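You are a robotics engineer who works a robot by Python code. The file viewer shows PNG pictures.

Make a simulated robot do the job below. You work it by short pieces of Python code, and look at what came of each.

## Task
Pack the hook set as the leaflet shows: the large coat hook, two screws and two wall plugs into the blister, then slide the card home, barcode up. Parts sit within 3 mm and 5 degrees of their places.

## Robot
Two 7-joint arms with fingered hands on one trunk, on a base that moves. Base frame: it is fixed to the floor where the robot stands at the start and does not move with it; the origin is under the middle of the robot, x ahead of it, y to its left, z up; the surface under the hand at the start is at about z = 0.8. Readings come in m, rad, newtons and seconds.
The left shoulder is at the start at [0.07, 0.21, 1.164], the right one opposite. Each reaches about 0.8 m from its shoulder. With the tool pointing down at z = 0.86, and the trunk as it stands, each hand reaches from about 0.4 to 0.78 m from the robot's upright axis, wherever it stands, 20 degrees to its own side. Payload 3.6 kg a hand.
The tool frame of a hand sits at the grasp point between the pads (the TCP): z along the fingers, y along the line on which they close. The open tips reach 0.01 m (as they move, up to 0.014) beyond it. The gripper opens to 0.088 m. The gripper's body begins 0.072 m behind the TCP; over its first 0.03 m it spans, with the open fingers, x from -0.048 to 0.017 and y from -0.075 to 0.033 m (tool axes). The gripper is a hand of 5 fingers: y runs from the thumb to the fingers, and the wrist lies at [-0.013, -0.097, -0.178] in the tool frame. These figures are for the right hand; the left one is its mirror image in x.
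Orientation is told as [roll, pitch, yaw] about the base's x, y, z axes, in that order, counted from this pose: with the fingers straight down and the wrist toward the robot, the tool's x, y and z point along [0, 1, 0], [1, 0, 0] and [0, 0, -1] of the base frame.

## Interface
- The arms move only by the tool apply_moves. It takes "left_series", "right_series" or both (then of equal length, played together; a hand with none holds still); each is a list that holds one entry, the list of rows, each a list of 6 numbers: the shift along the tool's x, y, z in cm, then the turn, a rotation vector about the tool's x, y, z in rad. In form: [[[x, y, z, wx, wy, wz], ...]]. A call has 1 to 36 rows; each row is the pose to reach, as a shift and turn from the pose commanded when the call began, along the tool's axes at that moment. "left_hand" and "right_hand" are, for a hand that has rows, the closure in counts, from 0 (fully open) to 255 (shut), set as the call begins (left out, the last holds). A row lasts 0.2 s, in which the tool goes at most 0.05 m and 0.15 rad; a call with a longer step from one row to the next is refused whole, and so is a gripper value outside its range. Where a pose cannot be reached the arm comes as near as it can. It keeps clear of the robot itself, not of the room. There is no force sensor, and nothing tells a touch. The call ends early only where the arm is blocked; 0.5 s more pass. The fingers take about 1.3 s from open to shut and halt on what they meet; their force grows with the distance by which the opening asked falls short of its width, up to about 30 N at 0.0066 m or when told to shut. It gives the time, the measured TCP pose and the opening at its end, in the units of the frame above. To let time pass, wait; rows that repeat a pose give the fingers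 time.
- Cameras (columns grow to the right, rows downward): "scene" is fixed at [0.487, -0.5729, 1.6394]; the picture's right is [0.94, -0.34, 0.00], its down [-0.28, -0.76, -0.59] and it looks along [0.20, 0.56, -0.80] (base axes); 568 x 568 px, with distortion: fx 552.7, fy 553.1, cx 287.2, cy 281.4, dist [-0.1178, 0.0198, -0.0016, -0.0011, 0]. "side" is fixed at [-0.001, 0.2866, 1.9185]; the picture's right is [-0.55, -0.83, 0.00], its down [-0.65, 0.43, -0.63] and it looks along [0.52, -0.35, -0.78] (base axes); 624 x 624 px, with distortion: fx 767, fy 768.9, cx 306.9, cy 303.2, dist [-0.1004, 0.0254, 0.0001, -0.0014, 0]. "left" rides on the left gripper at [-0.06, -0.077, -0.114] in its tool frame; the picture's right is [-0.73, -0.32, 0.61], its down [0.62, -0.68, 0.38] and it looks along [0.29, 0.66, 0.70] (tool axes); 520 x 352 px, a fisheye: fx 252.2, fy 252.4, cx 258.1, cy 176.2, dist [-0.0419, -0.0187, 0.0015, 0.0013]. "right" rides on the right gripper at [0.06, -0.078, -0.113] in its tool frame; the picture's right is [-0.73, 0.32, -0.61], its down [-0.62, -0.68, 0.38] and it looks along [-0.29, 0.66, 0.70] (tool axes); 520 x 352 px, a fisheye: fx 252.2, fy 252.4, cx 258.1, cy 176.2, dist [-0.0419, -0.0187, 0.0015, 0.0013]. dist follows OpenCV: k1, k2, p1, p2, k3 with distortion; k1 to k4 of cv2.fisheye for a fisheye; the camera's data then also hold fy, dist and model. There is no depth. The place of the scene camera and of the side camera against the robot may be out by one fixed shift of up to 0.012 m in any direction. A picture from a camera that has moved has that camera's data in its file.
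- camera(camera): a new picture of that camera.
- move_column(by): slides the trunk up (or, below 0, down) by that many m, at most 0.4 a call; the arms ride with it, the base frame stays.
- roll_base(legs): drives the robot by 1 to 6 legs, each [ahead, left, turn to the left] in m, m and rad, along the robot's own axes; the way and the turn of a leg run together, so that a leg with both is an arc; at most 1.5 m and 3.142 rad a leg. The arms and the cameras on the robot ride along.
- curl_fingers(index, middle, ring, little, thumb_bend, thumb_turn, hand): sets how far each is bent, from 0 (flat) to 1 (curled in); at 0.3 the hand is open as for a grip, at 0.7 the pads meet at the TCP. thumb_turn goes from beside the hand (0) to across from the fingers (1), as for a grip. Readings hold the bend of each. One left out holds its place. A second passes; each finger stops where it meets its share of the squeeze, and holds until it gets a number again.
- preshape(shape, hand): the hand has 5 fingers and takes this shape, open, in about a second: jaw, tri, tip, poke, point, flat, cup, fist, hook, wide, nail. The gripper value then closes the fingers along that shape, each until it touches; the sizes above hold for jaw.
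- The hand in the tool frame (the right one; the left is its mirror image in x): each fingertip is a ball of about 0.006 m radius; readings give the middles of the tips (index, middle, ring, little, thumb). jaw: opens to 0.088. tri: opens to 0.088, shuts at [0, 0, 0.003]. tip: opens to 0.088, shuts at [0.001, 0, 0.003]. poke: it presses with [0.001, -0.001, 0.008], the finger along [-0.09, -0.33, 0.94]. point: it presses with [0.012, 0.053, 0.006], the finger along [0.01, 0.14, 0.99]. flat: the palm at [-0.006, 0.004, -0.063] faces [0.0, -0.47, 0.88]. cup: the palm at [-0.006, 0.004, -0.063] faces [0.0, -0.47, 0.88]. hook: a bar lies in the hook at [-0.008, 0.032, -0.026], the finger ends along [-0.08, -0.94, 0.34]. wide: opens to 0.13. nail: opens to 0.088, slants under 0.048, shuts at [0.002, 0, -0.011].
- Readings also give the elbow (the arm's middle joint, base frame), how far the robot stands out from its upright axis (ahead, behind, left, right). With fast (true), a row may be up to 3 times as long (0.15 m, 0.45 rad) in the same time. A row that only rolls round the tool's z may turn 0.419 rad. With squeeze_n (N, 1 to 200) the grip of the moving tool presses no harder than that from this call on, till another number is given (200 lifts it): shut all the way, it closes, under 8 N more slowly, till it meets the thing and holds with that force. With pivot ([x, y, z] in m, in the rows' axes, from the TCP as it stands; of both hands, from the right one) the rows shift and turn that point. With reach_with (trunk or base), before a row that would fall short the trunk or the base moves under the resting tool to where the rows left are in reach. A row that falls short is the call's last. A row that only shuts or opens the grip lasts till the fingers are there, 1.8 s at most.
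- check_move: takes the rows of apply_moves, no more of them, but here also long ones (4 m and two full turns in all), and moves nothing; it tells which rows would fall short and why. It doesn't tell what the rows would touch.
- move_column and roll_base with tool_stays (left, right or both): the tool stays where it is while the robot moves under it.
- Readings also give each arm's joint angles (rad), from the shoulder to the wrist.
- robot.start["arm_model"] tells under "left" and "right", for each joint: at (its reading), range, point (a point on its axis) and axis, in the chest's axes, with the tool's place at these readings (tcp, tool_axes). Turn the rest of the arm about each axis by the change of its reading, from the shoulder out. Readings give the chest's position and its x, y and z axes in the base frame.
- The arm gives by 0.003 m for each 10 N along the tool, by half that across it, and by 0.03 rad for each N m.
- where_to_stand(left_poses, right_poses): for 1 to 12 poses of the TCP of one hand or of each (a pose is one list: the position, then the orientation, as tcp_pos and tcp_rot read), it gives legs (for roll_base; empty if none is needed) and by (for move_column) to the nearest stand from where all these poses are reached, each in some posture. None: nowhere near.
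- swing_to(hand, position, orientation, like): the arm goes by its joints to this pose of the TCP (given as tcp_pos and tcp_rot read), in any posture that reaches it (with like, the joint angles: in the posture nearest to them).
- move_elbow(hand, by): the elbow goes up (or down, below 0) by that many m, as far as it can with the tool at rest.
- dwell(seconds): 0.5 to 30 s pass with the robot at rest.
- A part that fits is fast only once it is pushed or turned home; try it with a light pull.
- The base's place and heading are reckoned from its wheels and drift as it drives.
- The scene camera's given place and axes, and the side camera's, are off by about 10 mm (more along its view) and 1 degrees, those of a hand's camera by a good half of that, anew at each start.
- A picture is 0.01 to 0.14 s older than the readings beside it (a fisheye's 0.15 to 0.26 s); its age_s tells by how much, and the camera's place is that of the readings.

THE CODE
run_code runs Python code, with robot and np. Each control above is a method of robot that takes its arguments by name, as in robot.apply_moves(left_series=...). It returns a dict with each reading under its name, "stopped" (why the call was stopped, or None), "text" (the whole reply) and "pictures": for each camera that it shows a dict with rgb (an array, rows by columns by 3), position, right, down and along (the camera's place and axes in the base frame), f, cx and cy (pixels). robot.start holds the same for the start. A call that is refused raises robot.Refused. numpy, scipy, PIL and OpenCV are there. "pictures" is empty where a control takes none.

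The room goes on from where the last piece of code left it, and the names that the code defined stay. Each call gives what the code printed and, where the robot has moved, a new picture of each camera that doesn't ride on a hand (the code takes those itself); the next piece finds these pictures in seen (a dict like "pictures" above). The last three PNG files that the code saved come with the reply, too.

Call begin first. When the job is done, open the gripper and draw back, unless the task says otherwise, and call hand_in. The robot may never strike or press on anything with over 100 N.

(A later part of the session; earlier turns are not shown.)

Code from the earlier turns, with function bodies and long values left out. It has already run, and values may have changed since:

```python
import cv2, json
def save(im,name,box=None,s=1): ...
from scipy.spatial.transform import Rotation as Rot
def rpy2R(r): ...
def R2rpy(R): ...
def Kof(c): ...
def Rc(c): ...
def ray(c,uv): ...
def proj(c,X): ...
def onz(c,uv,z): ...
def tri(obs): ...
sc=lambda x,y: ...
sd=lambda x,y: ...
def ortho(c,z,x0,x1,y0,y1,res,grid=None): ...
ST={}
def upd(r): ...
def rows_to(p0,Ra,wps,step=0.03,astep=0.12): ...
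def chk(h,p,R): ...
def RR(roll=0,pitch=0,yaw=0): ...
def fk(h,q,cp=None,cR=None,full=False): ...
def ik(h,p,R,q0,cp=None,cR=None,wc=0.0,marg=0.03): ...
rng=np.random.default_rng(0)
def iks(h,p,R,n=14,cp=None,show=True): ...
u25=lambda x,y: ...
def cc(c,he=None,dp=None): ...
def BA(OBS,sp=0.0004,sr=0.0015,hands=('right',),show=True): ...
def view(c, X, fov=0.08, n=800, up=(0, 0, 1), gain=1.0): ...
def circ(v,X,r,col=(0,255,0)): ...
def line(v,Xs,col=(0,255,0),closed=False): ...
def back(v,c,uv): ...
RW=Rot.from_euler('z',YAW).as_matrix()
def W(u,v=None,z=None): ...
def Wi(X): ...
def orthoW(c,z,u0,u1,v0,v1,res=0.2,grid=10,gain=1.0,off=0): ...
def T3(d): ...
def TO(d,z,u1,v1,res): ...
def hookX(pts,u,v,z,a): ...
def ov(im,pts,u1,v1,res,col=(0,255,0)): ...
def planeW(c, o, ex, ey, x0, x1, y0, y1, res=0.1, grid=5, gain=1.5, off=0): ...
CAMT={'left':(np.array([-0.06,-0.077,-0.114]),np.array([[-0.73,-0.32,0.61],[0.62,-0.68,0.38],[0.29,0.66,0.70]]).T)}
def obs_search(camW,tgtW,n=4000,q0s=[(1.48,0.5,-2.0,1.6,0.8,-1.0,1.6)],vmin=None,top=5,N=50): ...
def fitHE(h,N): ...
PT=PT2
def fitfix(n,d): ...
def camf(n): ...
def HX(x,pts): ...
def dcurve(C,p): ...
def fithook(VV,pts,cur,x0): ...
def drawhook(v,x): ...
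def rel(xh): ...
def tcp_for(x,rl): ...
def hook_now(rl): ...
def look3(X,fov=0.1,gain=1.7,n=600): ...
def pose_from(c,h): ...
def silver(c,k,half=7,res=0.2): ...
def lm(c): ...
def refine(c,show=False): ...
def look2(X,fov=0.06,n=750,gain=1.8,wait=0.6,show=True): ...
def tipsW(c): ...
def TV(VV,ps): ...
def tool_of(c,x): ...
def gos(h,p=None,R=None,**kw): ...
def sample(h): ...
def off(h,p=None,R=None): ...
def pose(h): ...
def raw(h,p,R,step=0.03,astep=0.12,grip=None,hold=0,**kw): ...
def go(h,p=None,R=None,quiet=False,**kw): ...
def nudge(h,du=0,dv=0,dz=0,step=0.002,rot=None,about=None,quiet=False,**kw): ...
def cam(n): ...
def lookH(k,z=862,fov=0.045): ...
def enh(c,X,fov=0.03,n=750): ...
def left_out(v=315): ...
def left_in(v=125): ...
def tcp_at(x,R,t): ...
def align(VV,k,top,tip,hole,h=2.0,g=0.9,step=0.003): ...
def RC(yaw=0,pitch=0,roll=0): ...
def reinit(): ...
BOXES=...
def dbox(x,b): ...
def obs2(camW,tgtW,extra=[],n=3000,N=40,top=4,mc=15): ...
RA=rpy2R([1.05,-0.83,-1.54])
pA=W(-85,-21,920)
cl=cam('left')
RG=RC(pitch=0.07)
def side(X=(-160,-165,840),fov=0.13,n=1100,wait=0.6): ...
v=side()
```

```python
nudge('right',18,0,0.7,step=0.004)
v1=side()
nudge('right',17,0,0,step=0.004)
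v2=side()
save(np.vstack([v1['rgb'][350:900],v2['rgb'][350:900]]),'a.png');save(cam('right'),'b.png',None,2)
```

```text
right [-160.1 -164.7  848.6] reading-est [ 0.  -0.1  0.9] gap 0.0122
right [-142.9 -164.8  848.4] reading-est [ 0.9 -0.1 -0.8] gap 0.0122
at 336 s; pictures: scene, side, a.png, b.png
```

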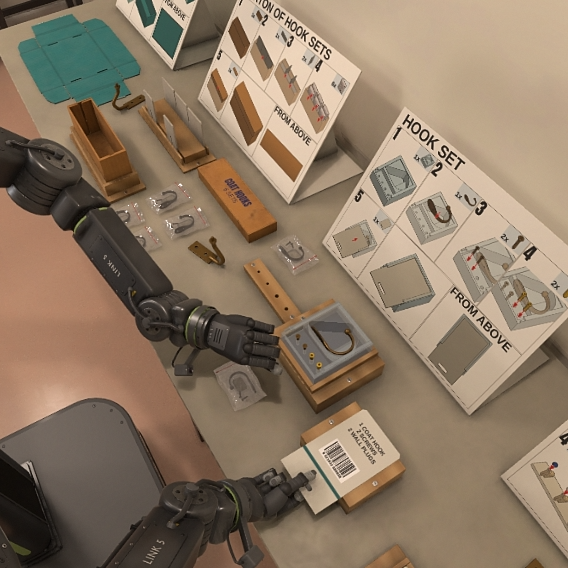

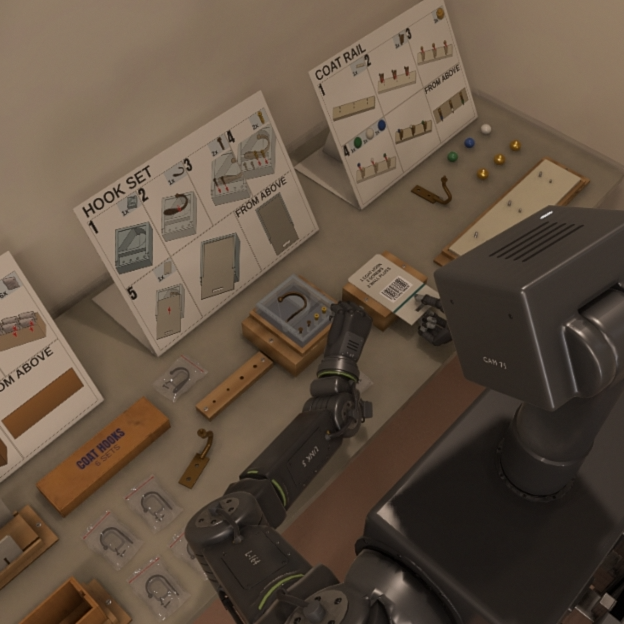

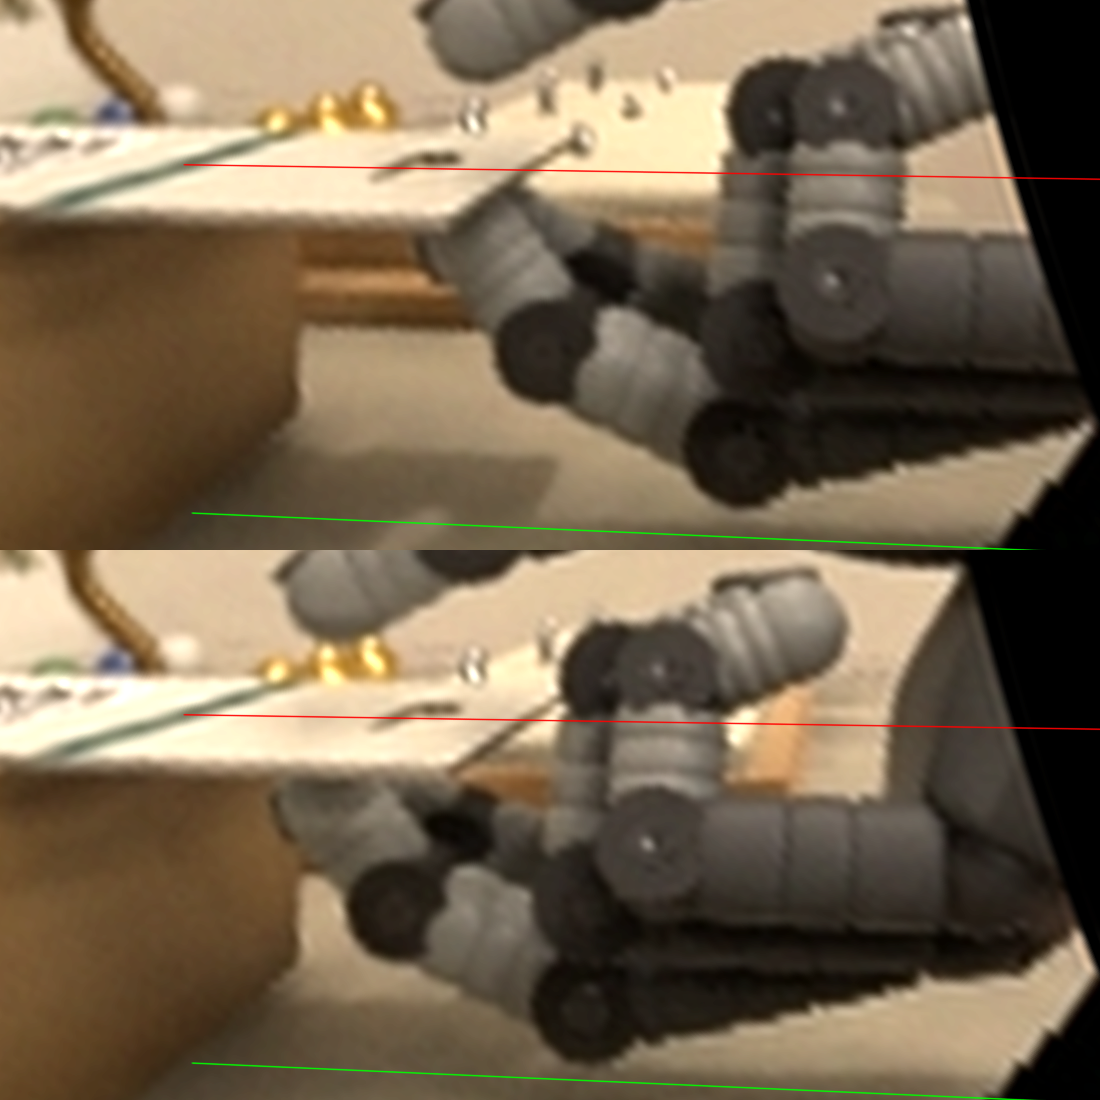

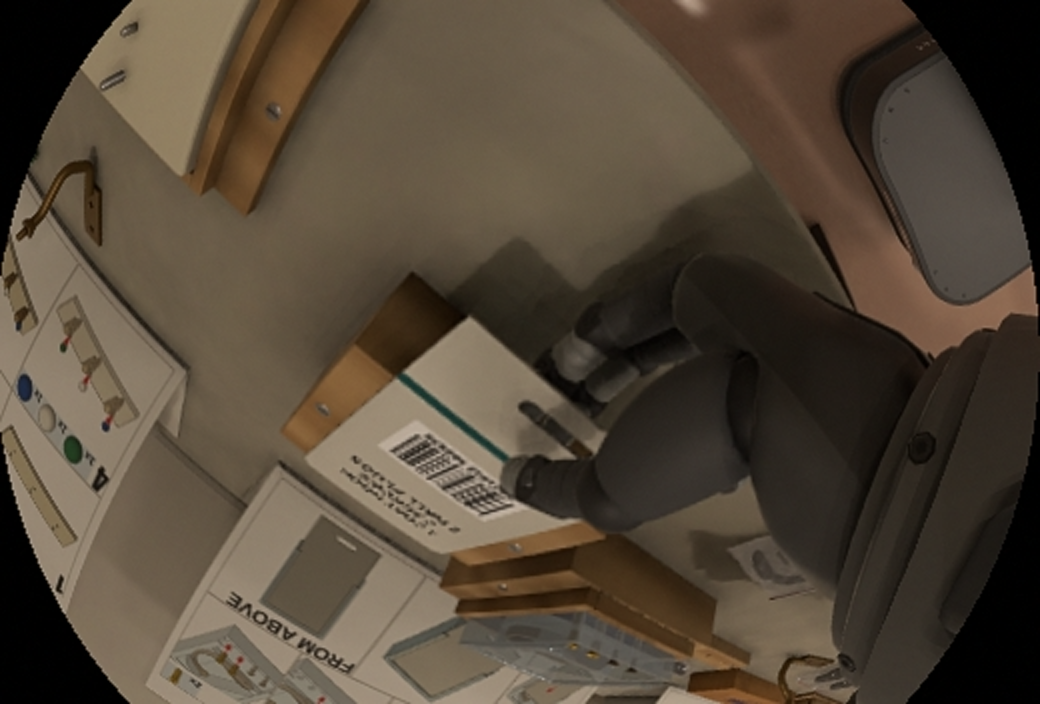

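```python
go('right',grip=238,hold=3,squeeze_n=15)
nudge('right',0,0,-1.5,rot=(0,-0.03,0),about=(-136,-165,845),astep=0.015)
go('right',grip=255,hold=5,squeeze_n=15)
v1=side((-110,-165,840),0.2);print(ST['right_fingertips'])
nudge('right',0,0,20,step=0.004)
v2=side((-110,-165,840),0.2);print(ST['right_fingertips'])
save(np.vstack([v1['rgb'][300:800],v2['rgb'][250:750]]),'a.png');save(cam('right'),'b.png',None,2)
```

```text
right [-142.9 -164.8  848.4] reading-est [ 0.6 -0.  -0.7] [-0.002 -0.    -0.001] gap 0.005
right [-142.9 -164.7  846.7] reading-est [-0.4  0.1  0.8] gap 0.0055
right [-142.9 -164.7  846.7] reading-est [-0.4  0.1  0.7] [ 0.001 -0.002  0.001] gap 0.0023
[[0.0068, 0.0053, 0.0026], [-0.007, 0.0055, 0.0027], [-0.0212, -0.0044, -0.054], [-0.0311, -0.0045, -0.0587], [0.0009, -0.0028, -0.0001]]
right [-142.9 -164.8  866.7] reading-est [ 1.  -0.8 -0.7] gap 0.0022
[[0.0068, 0.0053, 0.0026], [-0.0059, 0.0057, 0.0022], [-0.0209, -0.0044, -0.0545], [-0.0311, -0.0045, -0.0587], [0.0009, -0.0028, -0.0001]]
at 344 s; pictures: scene, side, a.png, b.png
```

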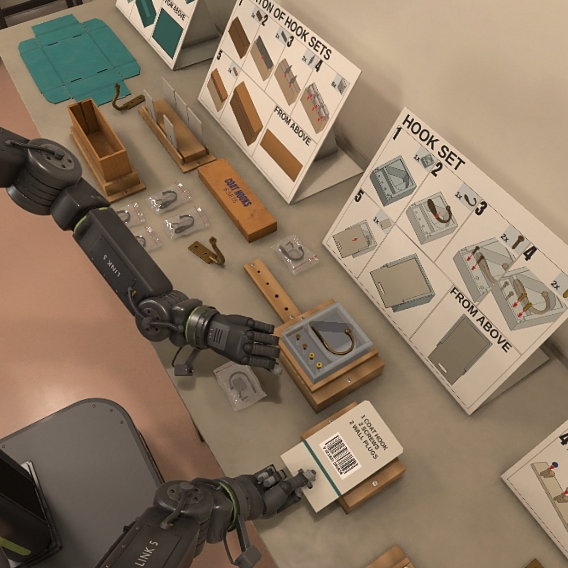

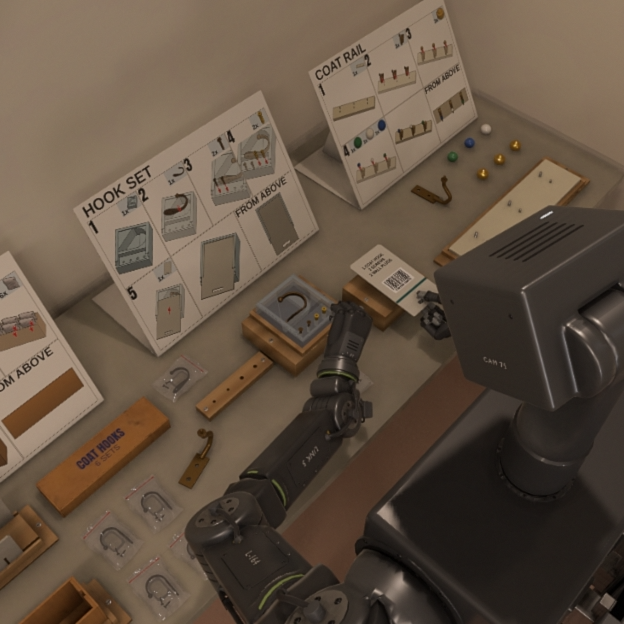

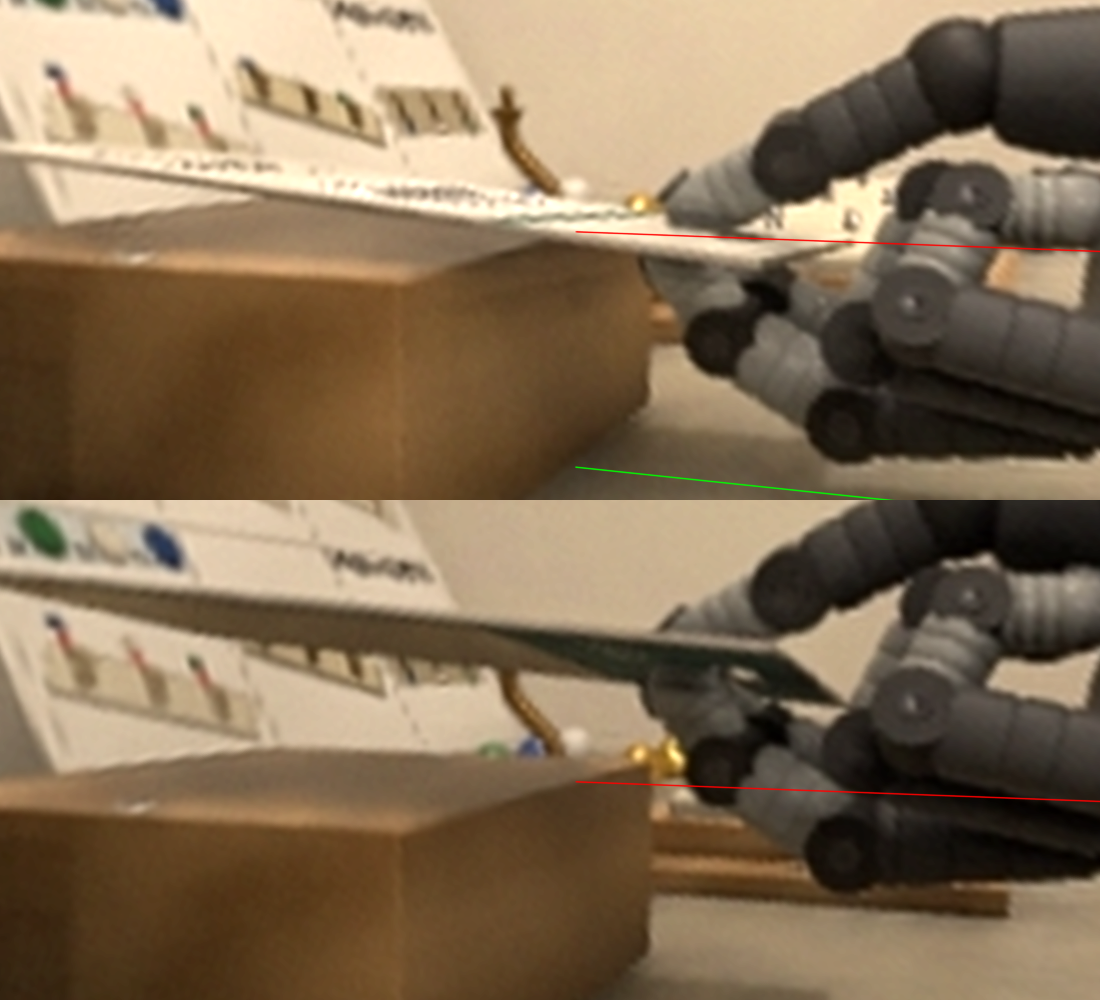

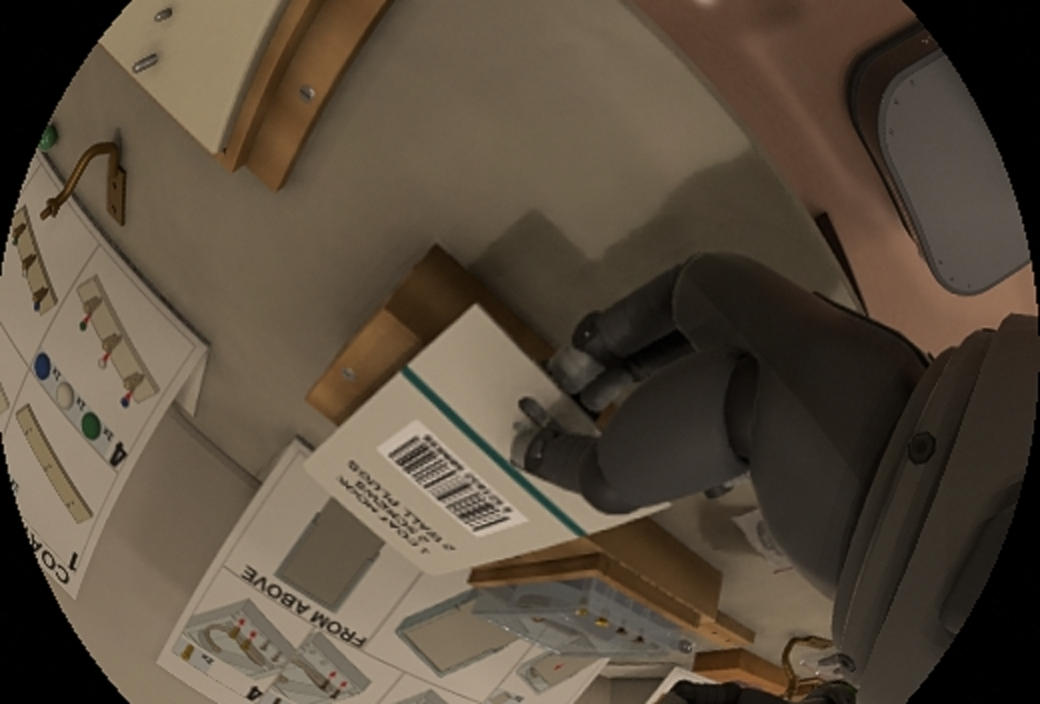

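```python
import inspect
cr=cam('right');cl=cam('left');cs_=camf('scene');cd=camf('side')
save(cr,'r.png',s=2.5);save(cl,'l.png',s=2.5);save(cs_,'s.png',s=2)
print(np.round(Wi(pose('right')[0]),1),np.round(Wi(cr['position']),1),ST['right_finger_gap'])
print({k:np.round(Wi(v),1) for k,v in PT.items()})
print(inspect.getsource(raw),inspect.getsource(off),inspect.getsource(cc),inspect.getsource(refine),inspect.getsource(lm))
```

```text
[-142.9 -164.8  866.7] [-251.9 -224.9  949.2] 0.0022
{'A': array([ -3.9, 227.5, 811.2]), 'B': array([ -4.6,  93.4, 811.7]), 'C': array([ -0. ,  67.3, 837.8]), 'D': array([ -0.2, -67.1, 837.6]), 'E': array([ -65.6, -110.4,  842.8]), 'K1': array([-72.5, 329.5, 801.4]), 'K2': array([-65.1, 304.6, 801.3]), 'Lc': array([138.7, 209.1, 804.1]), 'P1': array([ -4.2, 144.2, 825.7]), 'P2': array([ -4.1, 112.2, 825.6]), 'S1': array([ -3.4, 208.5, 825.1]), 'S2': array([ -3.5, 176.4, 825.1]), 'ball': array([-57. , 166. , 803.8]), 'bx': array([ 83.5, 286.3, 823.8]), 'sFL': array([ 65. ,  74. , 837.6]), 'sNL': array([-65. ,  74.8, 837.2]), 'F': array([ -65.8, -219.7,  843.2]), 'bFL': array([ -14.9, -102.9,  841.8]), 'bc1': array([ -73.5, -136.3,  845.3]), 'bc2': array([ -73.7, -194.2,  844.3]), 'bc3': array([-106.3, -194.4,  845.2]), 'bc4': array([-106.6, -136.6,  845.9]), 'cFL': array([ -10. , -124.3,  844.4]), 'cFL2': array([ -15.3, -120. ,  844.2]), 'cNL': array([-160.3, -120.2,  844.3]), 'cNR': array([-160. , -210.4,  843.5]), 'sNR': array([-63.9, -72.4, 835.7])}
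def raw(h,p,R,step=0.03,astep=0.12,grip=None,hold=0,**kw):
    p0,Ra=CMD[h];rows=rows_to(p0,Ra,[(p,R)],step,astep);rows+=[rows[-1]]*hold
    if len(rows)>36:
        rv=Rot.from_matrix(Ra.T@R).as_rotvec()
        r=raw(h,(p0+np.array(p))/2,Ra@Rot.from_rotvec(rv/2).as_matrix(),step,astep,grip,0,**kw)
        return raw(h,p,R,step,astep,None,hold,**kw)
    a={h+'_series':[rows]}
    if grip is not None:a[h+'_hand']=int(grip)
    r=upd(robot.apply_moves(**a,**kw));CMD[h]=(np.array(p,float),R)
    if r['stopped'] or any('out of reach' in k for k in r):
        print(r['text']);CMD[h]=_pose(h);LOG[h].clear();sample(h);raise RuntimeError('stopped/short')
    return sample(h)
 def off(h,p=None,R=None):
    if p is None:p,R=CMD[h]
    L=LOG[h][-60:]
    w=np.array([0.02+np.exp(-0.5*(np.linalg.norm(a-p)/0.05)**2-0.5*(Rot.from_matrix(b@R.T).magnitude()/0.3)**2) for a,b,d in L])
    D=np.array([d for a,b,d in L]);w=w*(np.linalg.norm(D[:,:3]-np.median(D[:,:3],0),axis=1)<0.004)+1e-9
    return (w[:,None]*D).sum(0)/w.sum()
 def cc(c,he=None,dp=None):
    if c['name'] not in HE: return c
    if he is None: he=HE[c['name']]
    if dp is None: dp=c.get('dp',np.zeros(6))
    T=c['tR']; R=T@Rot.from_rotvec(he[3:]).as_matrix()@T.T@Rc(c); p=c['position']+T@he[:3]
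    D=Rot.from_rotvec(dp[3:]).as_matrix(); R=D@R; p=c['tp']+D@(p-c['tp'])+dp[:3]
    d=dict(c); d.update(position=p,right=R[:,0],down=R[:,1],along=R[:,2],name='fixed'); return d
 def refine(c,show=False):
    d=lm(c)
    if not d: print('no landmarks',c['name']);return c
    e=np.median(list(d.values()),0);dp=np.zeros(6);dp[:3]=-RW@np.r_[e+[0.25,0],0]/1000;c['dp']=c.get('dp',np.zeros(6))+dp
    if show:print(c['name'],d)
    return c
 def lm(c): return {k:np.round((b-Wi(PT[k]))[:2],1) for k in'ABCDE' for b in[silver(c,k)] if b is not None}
at 344 s; pictures: r.png, l.png, s.png
```

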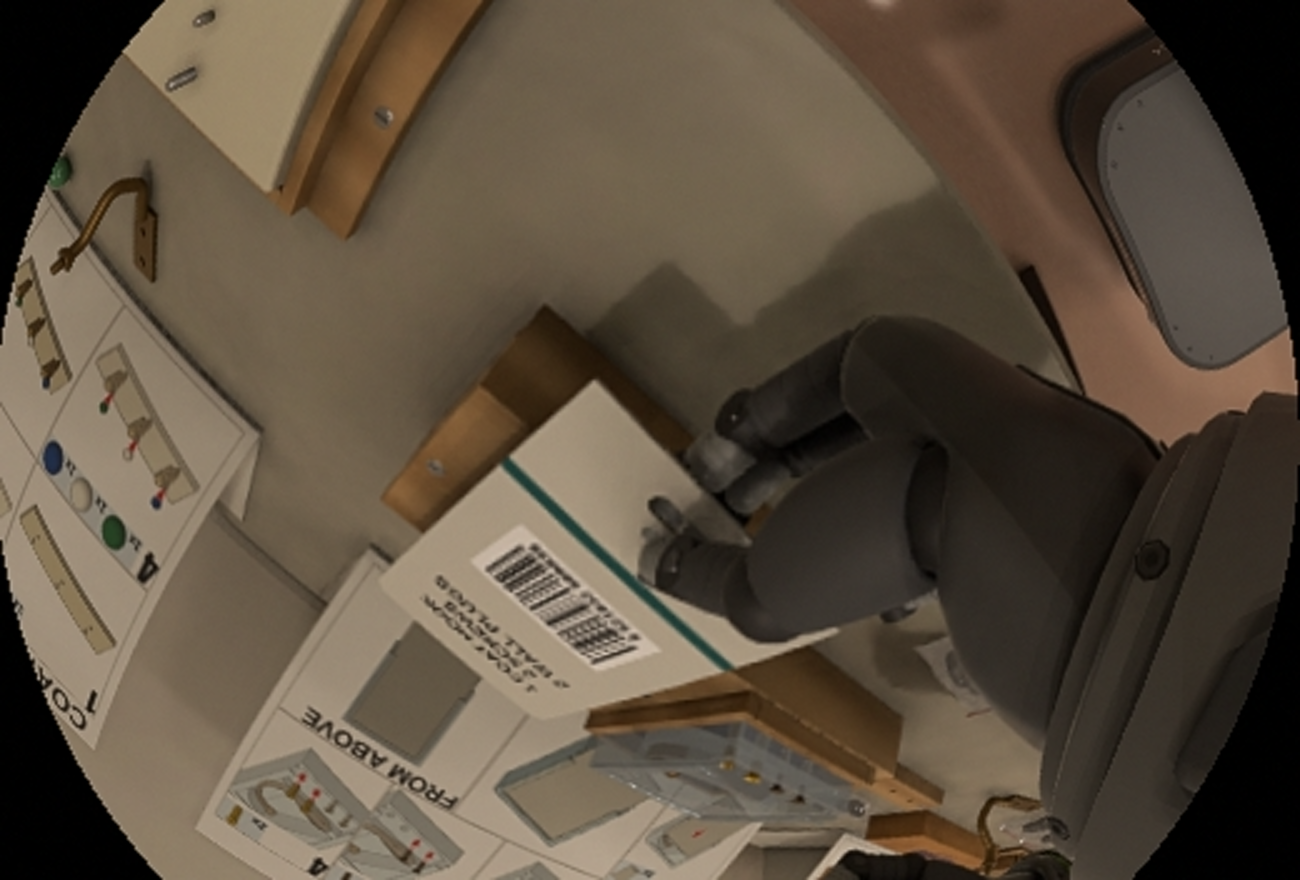

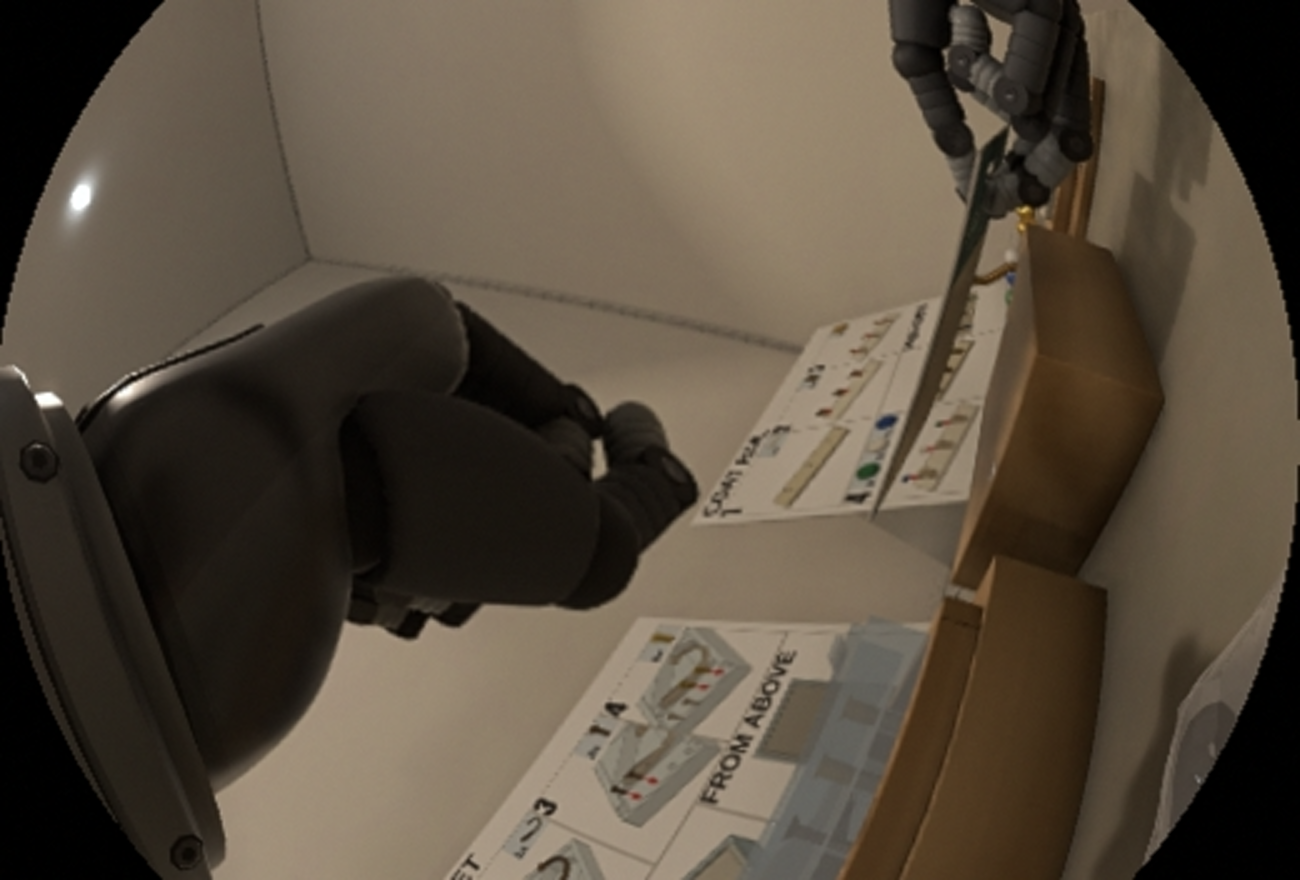

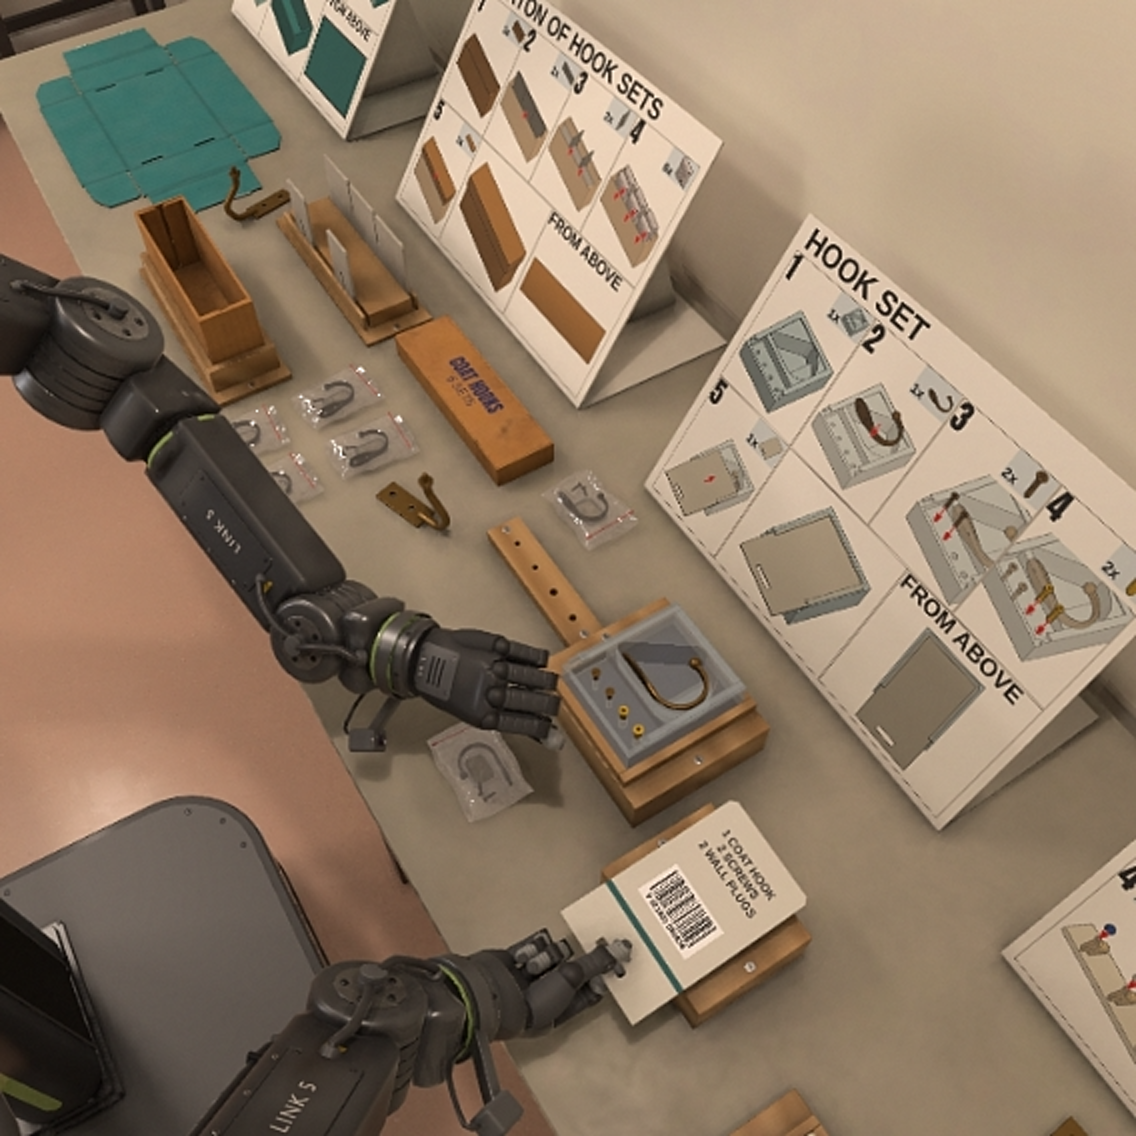

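```python
from scipy.optimize import least_squares
CM=dict(NL=(0,45),NR=(0,-45),FL=(150,40),FL2=(145,45),FR=(150,-40),FR2=(145,-45),b1=(86.5,29),b2=(86.5,-29),b3=(53.5,-29),b4=(53.5,29),sL=(40,45),sR=(40,-45))
def cpts(x,ab,dz=0):
    # x: u,v,z of tab-end centre (top face), yaw,pitch(+nose down),roll(+left up)
    R=Rot.from_euler('ZYX',x[3:6]).as_matrix();ab=np.array(ab,float).reshape(-1,2)
    return np.c_[ab,np.full(len(ab),dz)]@R.T+x[:3]
def fitcard(obs,x0,prior=None):
    def res(x):
        r=[]
        for c,k,uv,w in obs: r+=list((proj(cc(c),W(cpts(x,CM[k])))[0]-np.array(uv))*w)
        if prior is not None:r+=list((x-prior[0])*prior[1])
        return np.array(r)
    s=least_squares(res,x0,x_scale=[1,1,1,.01,.01,.01]);return s.x,res(s.x)
def drawcard(v,x,col=(255,0,0)):
    for poly in (['NL','FL2','FL','FR','FR2','NR','NL'],['b1','b2','b3','b4','b1'],['sL','sR']):
        P=cpts(x,[CM[k] for k in poly])
        for a,b in zip(P[:-1],P[1:]):
            uv=proj(v,W(np.linspace(a,b,12)))
            for q in uv: cv2.circle(v['rgb'],tuple(int(round(t*16)) for t in q),24,col,-1,cv2.LINE_AA,4)
def u2(x,y):return ((x+.5)/2-.5,(y+.5)/2-.5)
obs=[(cr,'NR',u25(597,379),1),(cr,'NL',u25(838,632),1),(cr,'b3',u25(521,527),1),(cr,'b2',u25(472,563),1),(cr,'b1',u25(608,692),1),(cr,'b4',u25(660,652),1),(cr,'sR',u25(506,461),1),(cr,'sL',u25(730,668),1),
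(cl,'NL',u25(978,153),1),(cl,'NR',u25(1008,128),1),(cl,'FL',u25(872,520),.5),
(cs_,'NL',u2(561,911),.7),(cs_,'NR',u2(633,1024),.7),(cs_,'sL',u2(609,881),.7),(cs_,'sR',u2(682,991),.7)]
xc,r=fitcard(obs,np.array([-165,-165,866,0,-0.1,0.1]));print(np.round(xc,3));print(np.round(r.reshape(-1,2),1))
X=W(cpts(xc,(75,0))[0])
VV=[view(cr,X,0.2,1000,gain=1.3),view(cl,X,0.2,1000,gain=1.6),view(cs_,X,0.2,1000)]
for v,n in zip(VV,'rls'):drawcard(v,xc);save(v,n+'.png')
```

```text
[-158.094 -164.66   861.512    0.018   -0.129    0.146]
[[-0.7  0.5]
 [-0.4 -1.5]
 [ 1.2 -0.5]
 [ 0.5  1.2]
 [-3.2 -5.6]
 [ 1.5  0.4]
 [ 0.4  1.1]
 [-0.3  1.3]
 [-0.5 -1.8]
 [ 1.1 -1.1]
 [-2.9 -0.9]
 [ 0.1 -1. ]
 [ 0.7 -1.4]
 [-0.1 -1.8]
 [ 0.5 -1.9]]
at 344 s; pictures: r.png, l.png, s.png
```

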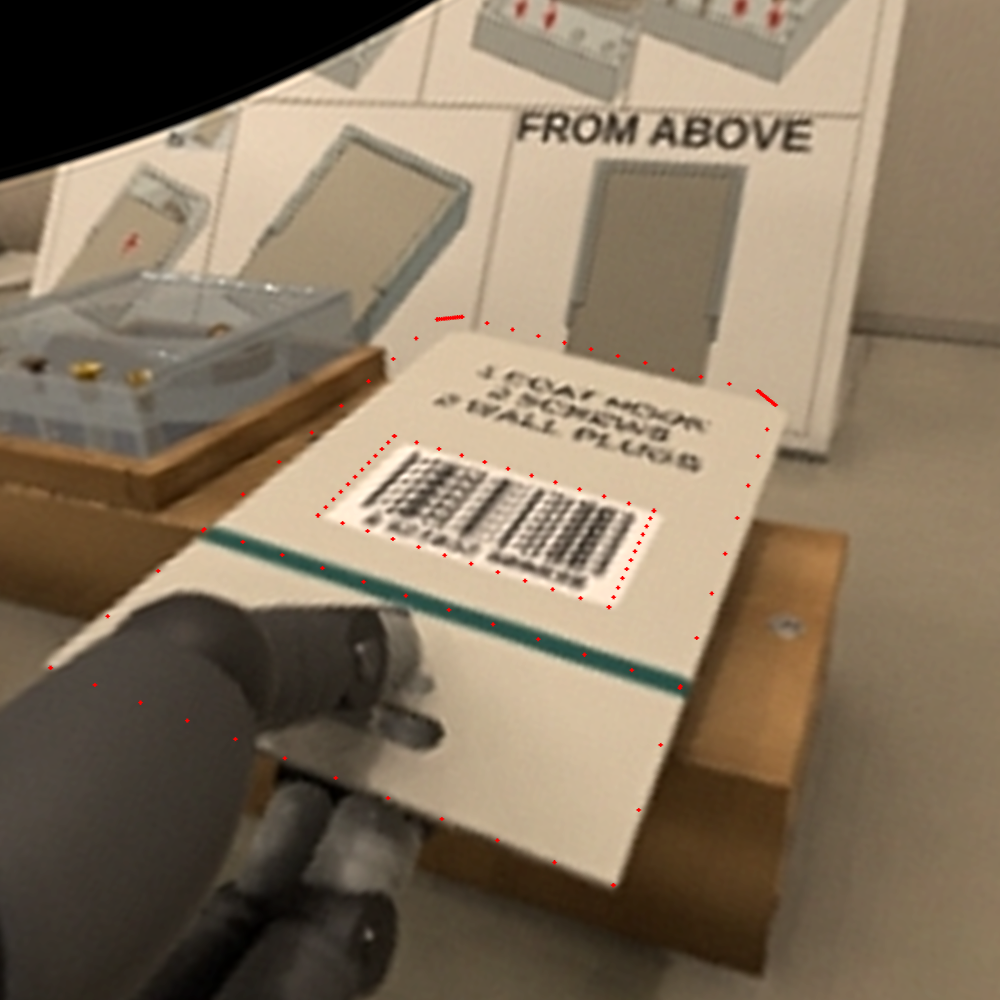

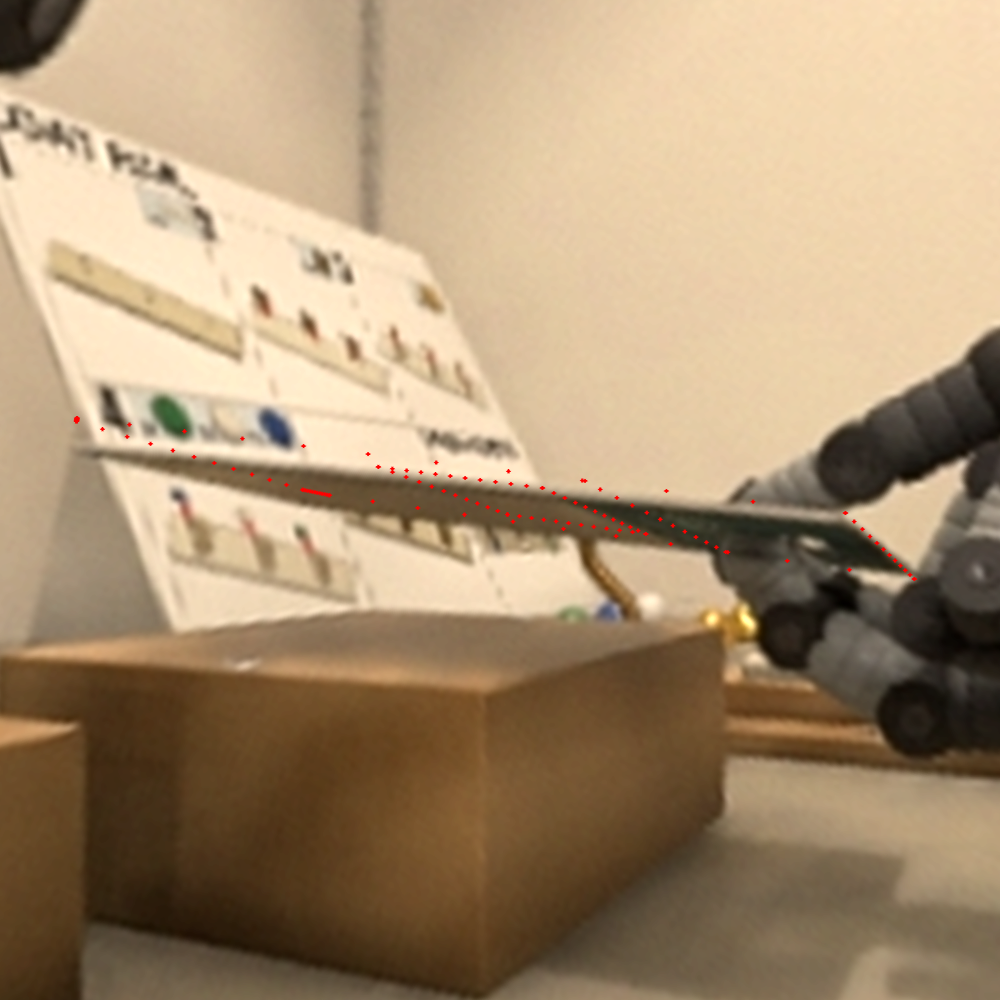

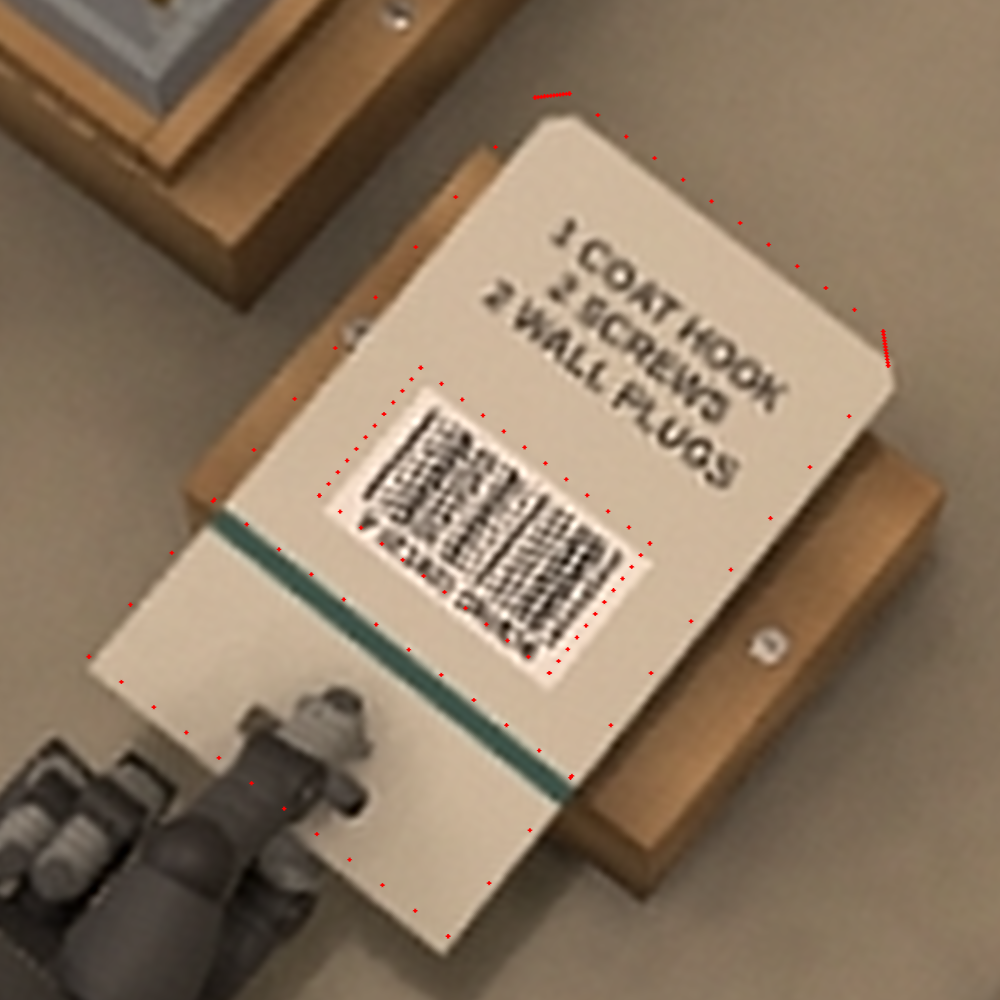

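```python
vr,vl,vs=VV
pr=dict(NR=(616,887),NL=(48,668),sL=(203,533),sR=(687,690),b1=(399,442),b2=(662,517),b3=(614,607),b4=(322,519),FL=(472,331),FL2=(442,335))
pl=dict(FL=(78,449),NL=(842,520),NR=(916,577))
ps=dict(NL=(88,667),NR=(445,955),FL2=(542,119),FL=(578,115),FR=(888,357),FR2=(895,387),sL=(217,519),sR=(567,795),b1=(427,385),b2=(654,565),b3=(551,690),b4=(324,510))
obs=[(vr,k,p,1) for k,p in pr.items()]+[(vl,k,p,1) for k,p in pl.items()]+[(vs,k,p,.4) for k,p in ps.items()]
xc,r=fitcard(obs,xc);print(np.round(xc,3));print(np.round(r.reshape(-1,2),1).tolist())
x1,r=fitcard(obs[:10],xc);print('right only',np.round(x1,3));print(np.round(r.reshape(-1,2),1).tolist())
x2,r=fitcard(obs[:13],xc);print('right+left',np.round(x2,3));print(np.round(r.reshape(-1,2),1).tolist())
print(lm(cr))
```

```text
[-158.794 -165.118  861.962    0.006   -0.102    0.125]
[[-1.4, -0.7], [4.7, 1.9], [6.1, 3.3], [-2.3, 0.2], [1.2, 4.7], [-2.5, 1.8], [-0.9, 5.6], [0.5, 4.1], [-2.6, 1.4], [2.8, -0.1], [4.0, -5.6], [2.7, -4.2], [5.8, -5.1], [0.9, -3.8], [0.1, -5.3], [0.7, -3.7], [0.0, -3.4], [-0.0, -4.4], [-1.0, -2.9], [0.4, -6.4], [1.7, -4.7], [-0.4, -3.9], [-0.7, -4.8], [-0.3, -3.8], [-0.4, -3.7]]
right only [-160.358 -165.715  863.665    0.006   -0.098    0.123]
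[[0.3, -0.7], [-1.8, -0.9], [2.8, 0.2], [0.2, -1.8], [0.4, 2.0], [-0.8, -0.7], [0.5, 3.2], [-1.4, 1.2], [-2.6, -0.5], [2.7, -2.1]]
right+left [-158.275 -164.928  861.739    0.009   -0.104    0.128]
[[-1.7, -2.7], [5.8, 0.8], [6.2, 2.4], [-3.4, -0.9], [0.5, 3.9], [-3.9, 1.2], [-1.8, 4.8], [0.3, 3.2], [-3.9, 0.6], [1.6, -0.9], [0.5, -6.0], [-0.3, -3.5], [2.4, -3.4]]
{}
at 344 s; pictures: none, as the robot has not moved
```

```python
p,R=pose('right');print(np.round(R2rpy(R),3))
Rcard=RW@Rot.from_euler('ZYX',[0.006,-0.10,0.125]).as_matrix()
def Rfor(yaw=0,pitch=0,roll=0): return RW@Rot.from_euler('ZYX',[yaw,pitch,roll]).as_matrix()@REL
REL=Rcard.T@R
for P,pt in [((-143,-165,870),0),((-190,-165,895),0),((-190,0,895),0.05),((-183,0,875),0.06),((-130,0,870),0),((-80,0,870),0),((-150,0,870),0)]:
    q,e,m,el=ik('right',W(*P),Rfor(0,pt,0),ST['right_joint angles'],wc=0.3);print(P,round(e,4),round(m,2),np.round(q,2),np.round(Wi(el)))
go('right',W(-143,-165,869),Rfor(),step=0.003,astep=0.02)
upd(robot.dwell(seconds=0.6))
cr=cam('right');cl=cam('left')
def card_from_tool(h='right'):
    p,R=pose(h);Rc_=R@REL.T;return np.r_[Wi(p+R@PREL),Rot.from_matrix(RW.T@Rc_).as_euler('ZYX')]
PREL=R.T@(W(x1[:3])-p)
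xe=card_from_tool();print(np.round(xe,3))
X=W(cpts(xe,(75,0))[0])
VV=[view(cr,X,0.2,1000,gain=1.3),view(cl,X,0.2,1000,gain=1.6)]
for v,n in zip(VV,'rl'):drawcard(v,xe);save(v,n+'.png')
```

```text
[ 0.057  1.53  -2.855]
(-143, -165, 870) 0.0 0.48 [ 0.55  1.46 -1.47  2.03 -0.24 -0.66 -1.48] [-466. -266. 1195.]
(-190, -165, 895) 0.0 0.32 [ 0.5   1.61 -1.51  2.2  -0.36 -0.71 -1.37] [-491. -271. 1232.]
(-190, 0, 895) 0.0 0.11 [ 0.34  1.15 -1.3   2.4  -0.17 -1.3  -1.72] [-443. -233. 1108.]
(-183, 0, 875) 0.0 0.15 [ 0.35  1.12 -1.32  2.32 -0.17 -1.27 -1.72] [-439. -228. 1100.]
(-130, 0, 870) 0.0 0.22 [ 0.48  1.05 -1.36  2.18 -0.14 -1.19 -1.71] [-412. -217. 1093.]
(-80, 0, 870) 0.0 0.28 [ 0.67  0.99 -1.45  2.04 -0.03 -1.13 -1.72] [-377. -206. 1099.]
(-150, 0, 870) 0.0 0.21 [ 0.39  1.07 -1.31  2.22 -0.2  -1.21 -1.71] [-428. -220. 1090.]
right [-143. -165.  869.] reading-est [ 0.1 -1.2 -0.9] [ 0.003 -0.004  0.001] gap 0.0029
[-160.706 -166.084  867.697    0.      -0.       0.   ]
at 347 s; pictures: scene, side, r.png, l.png
```

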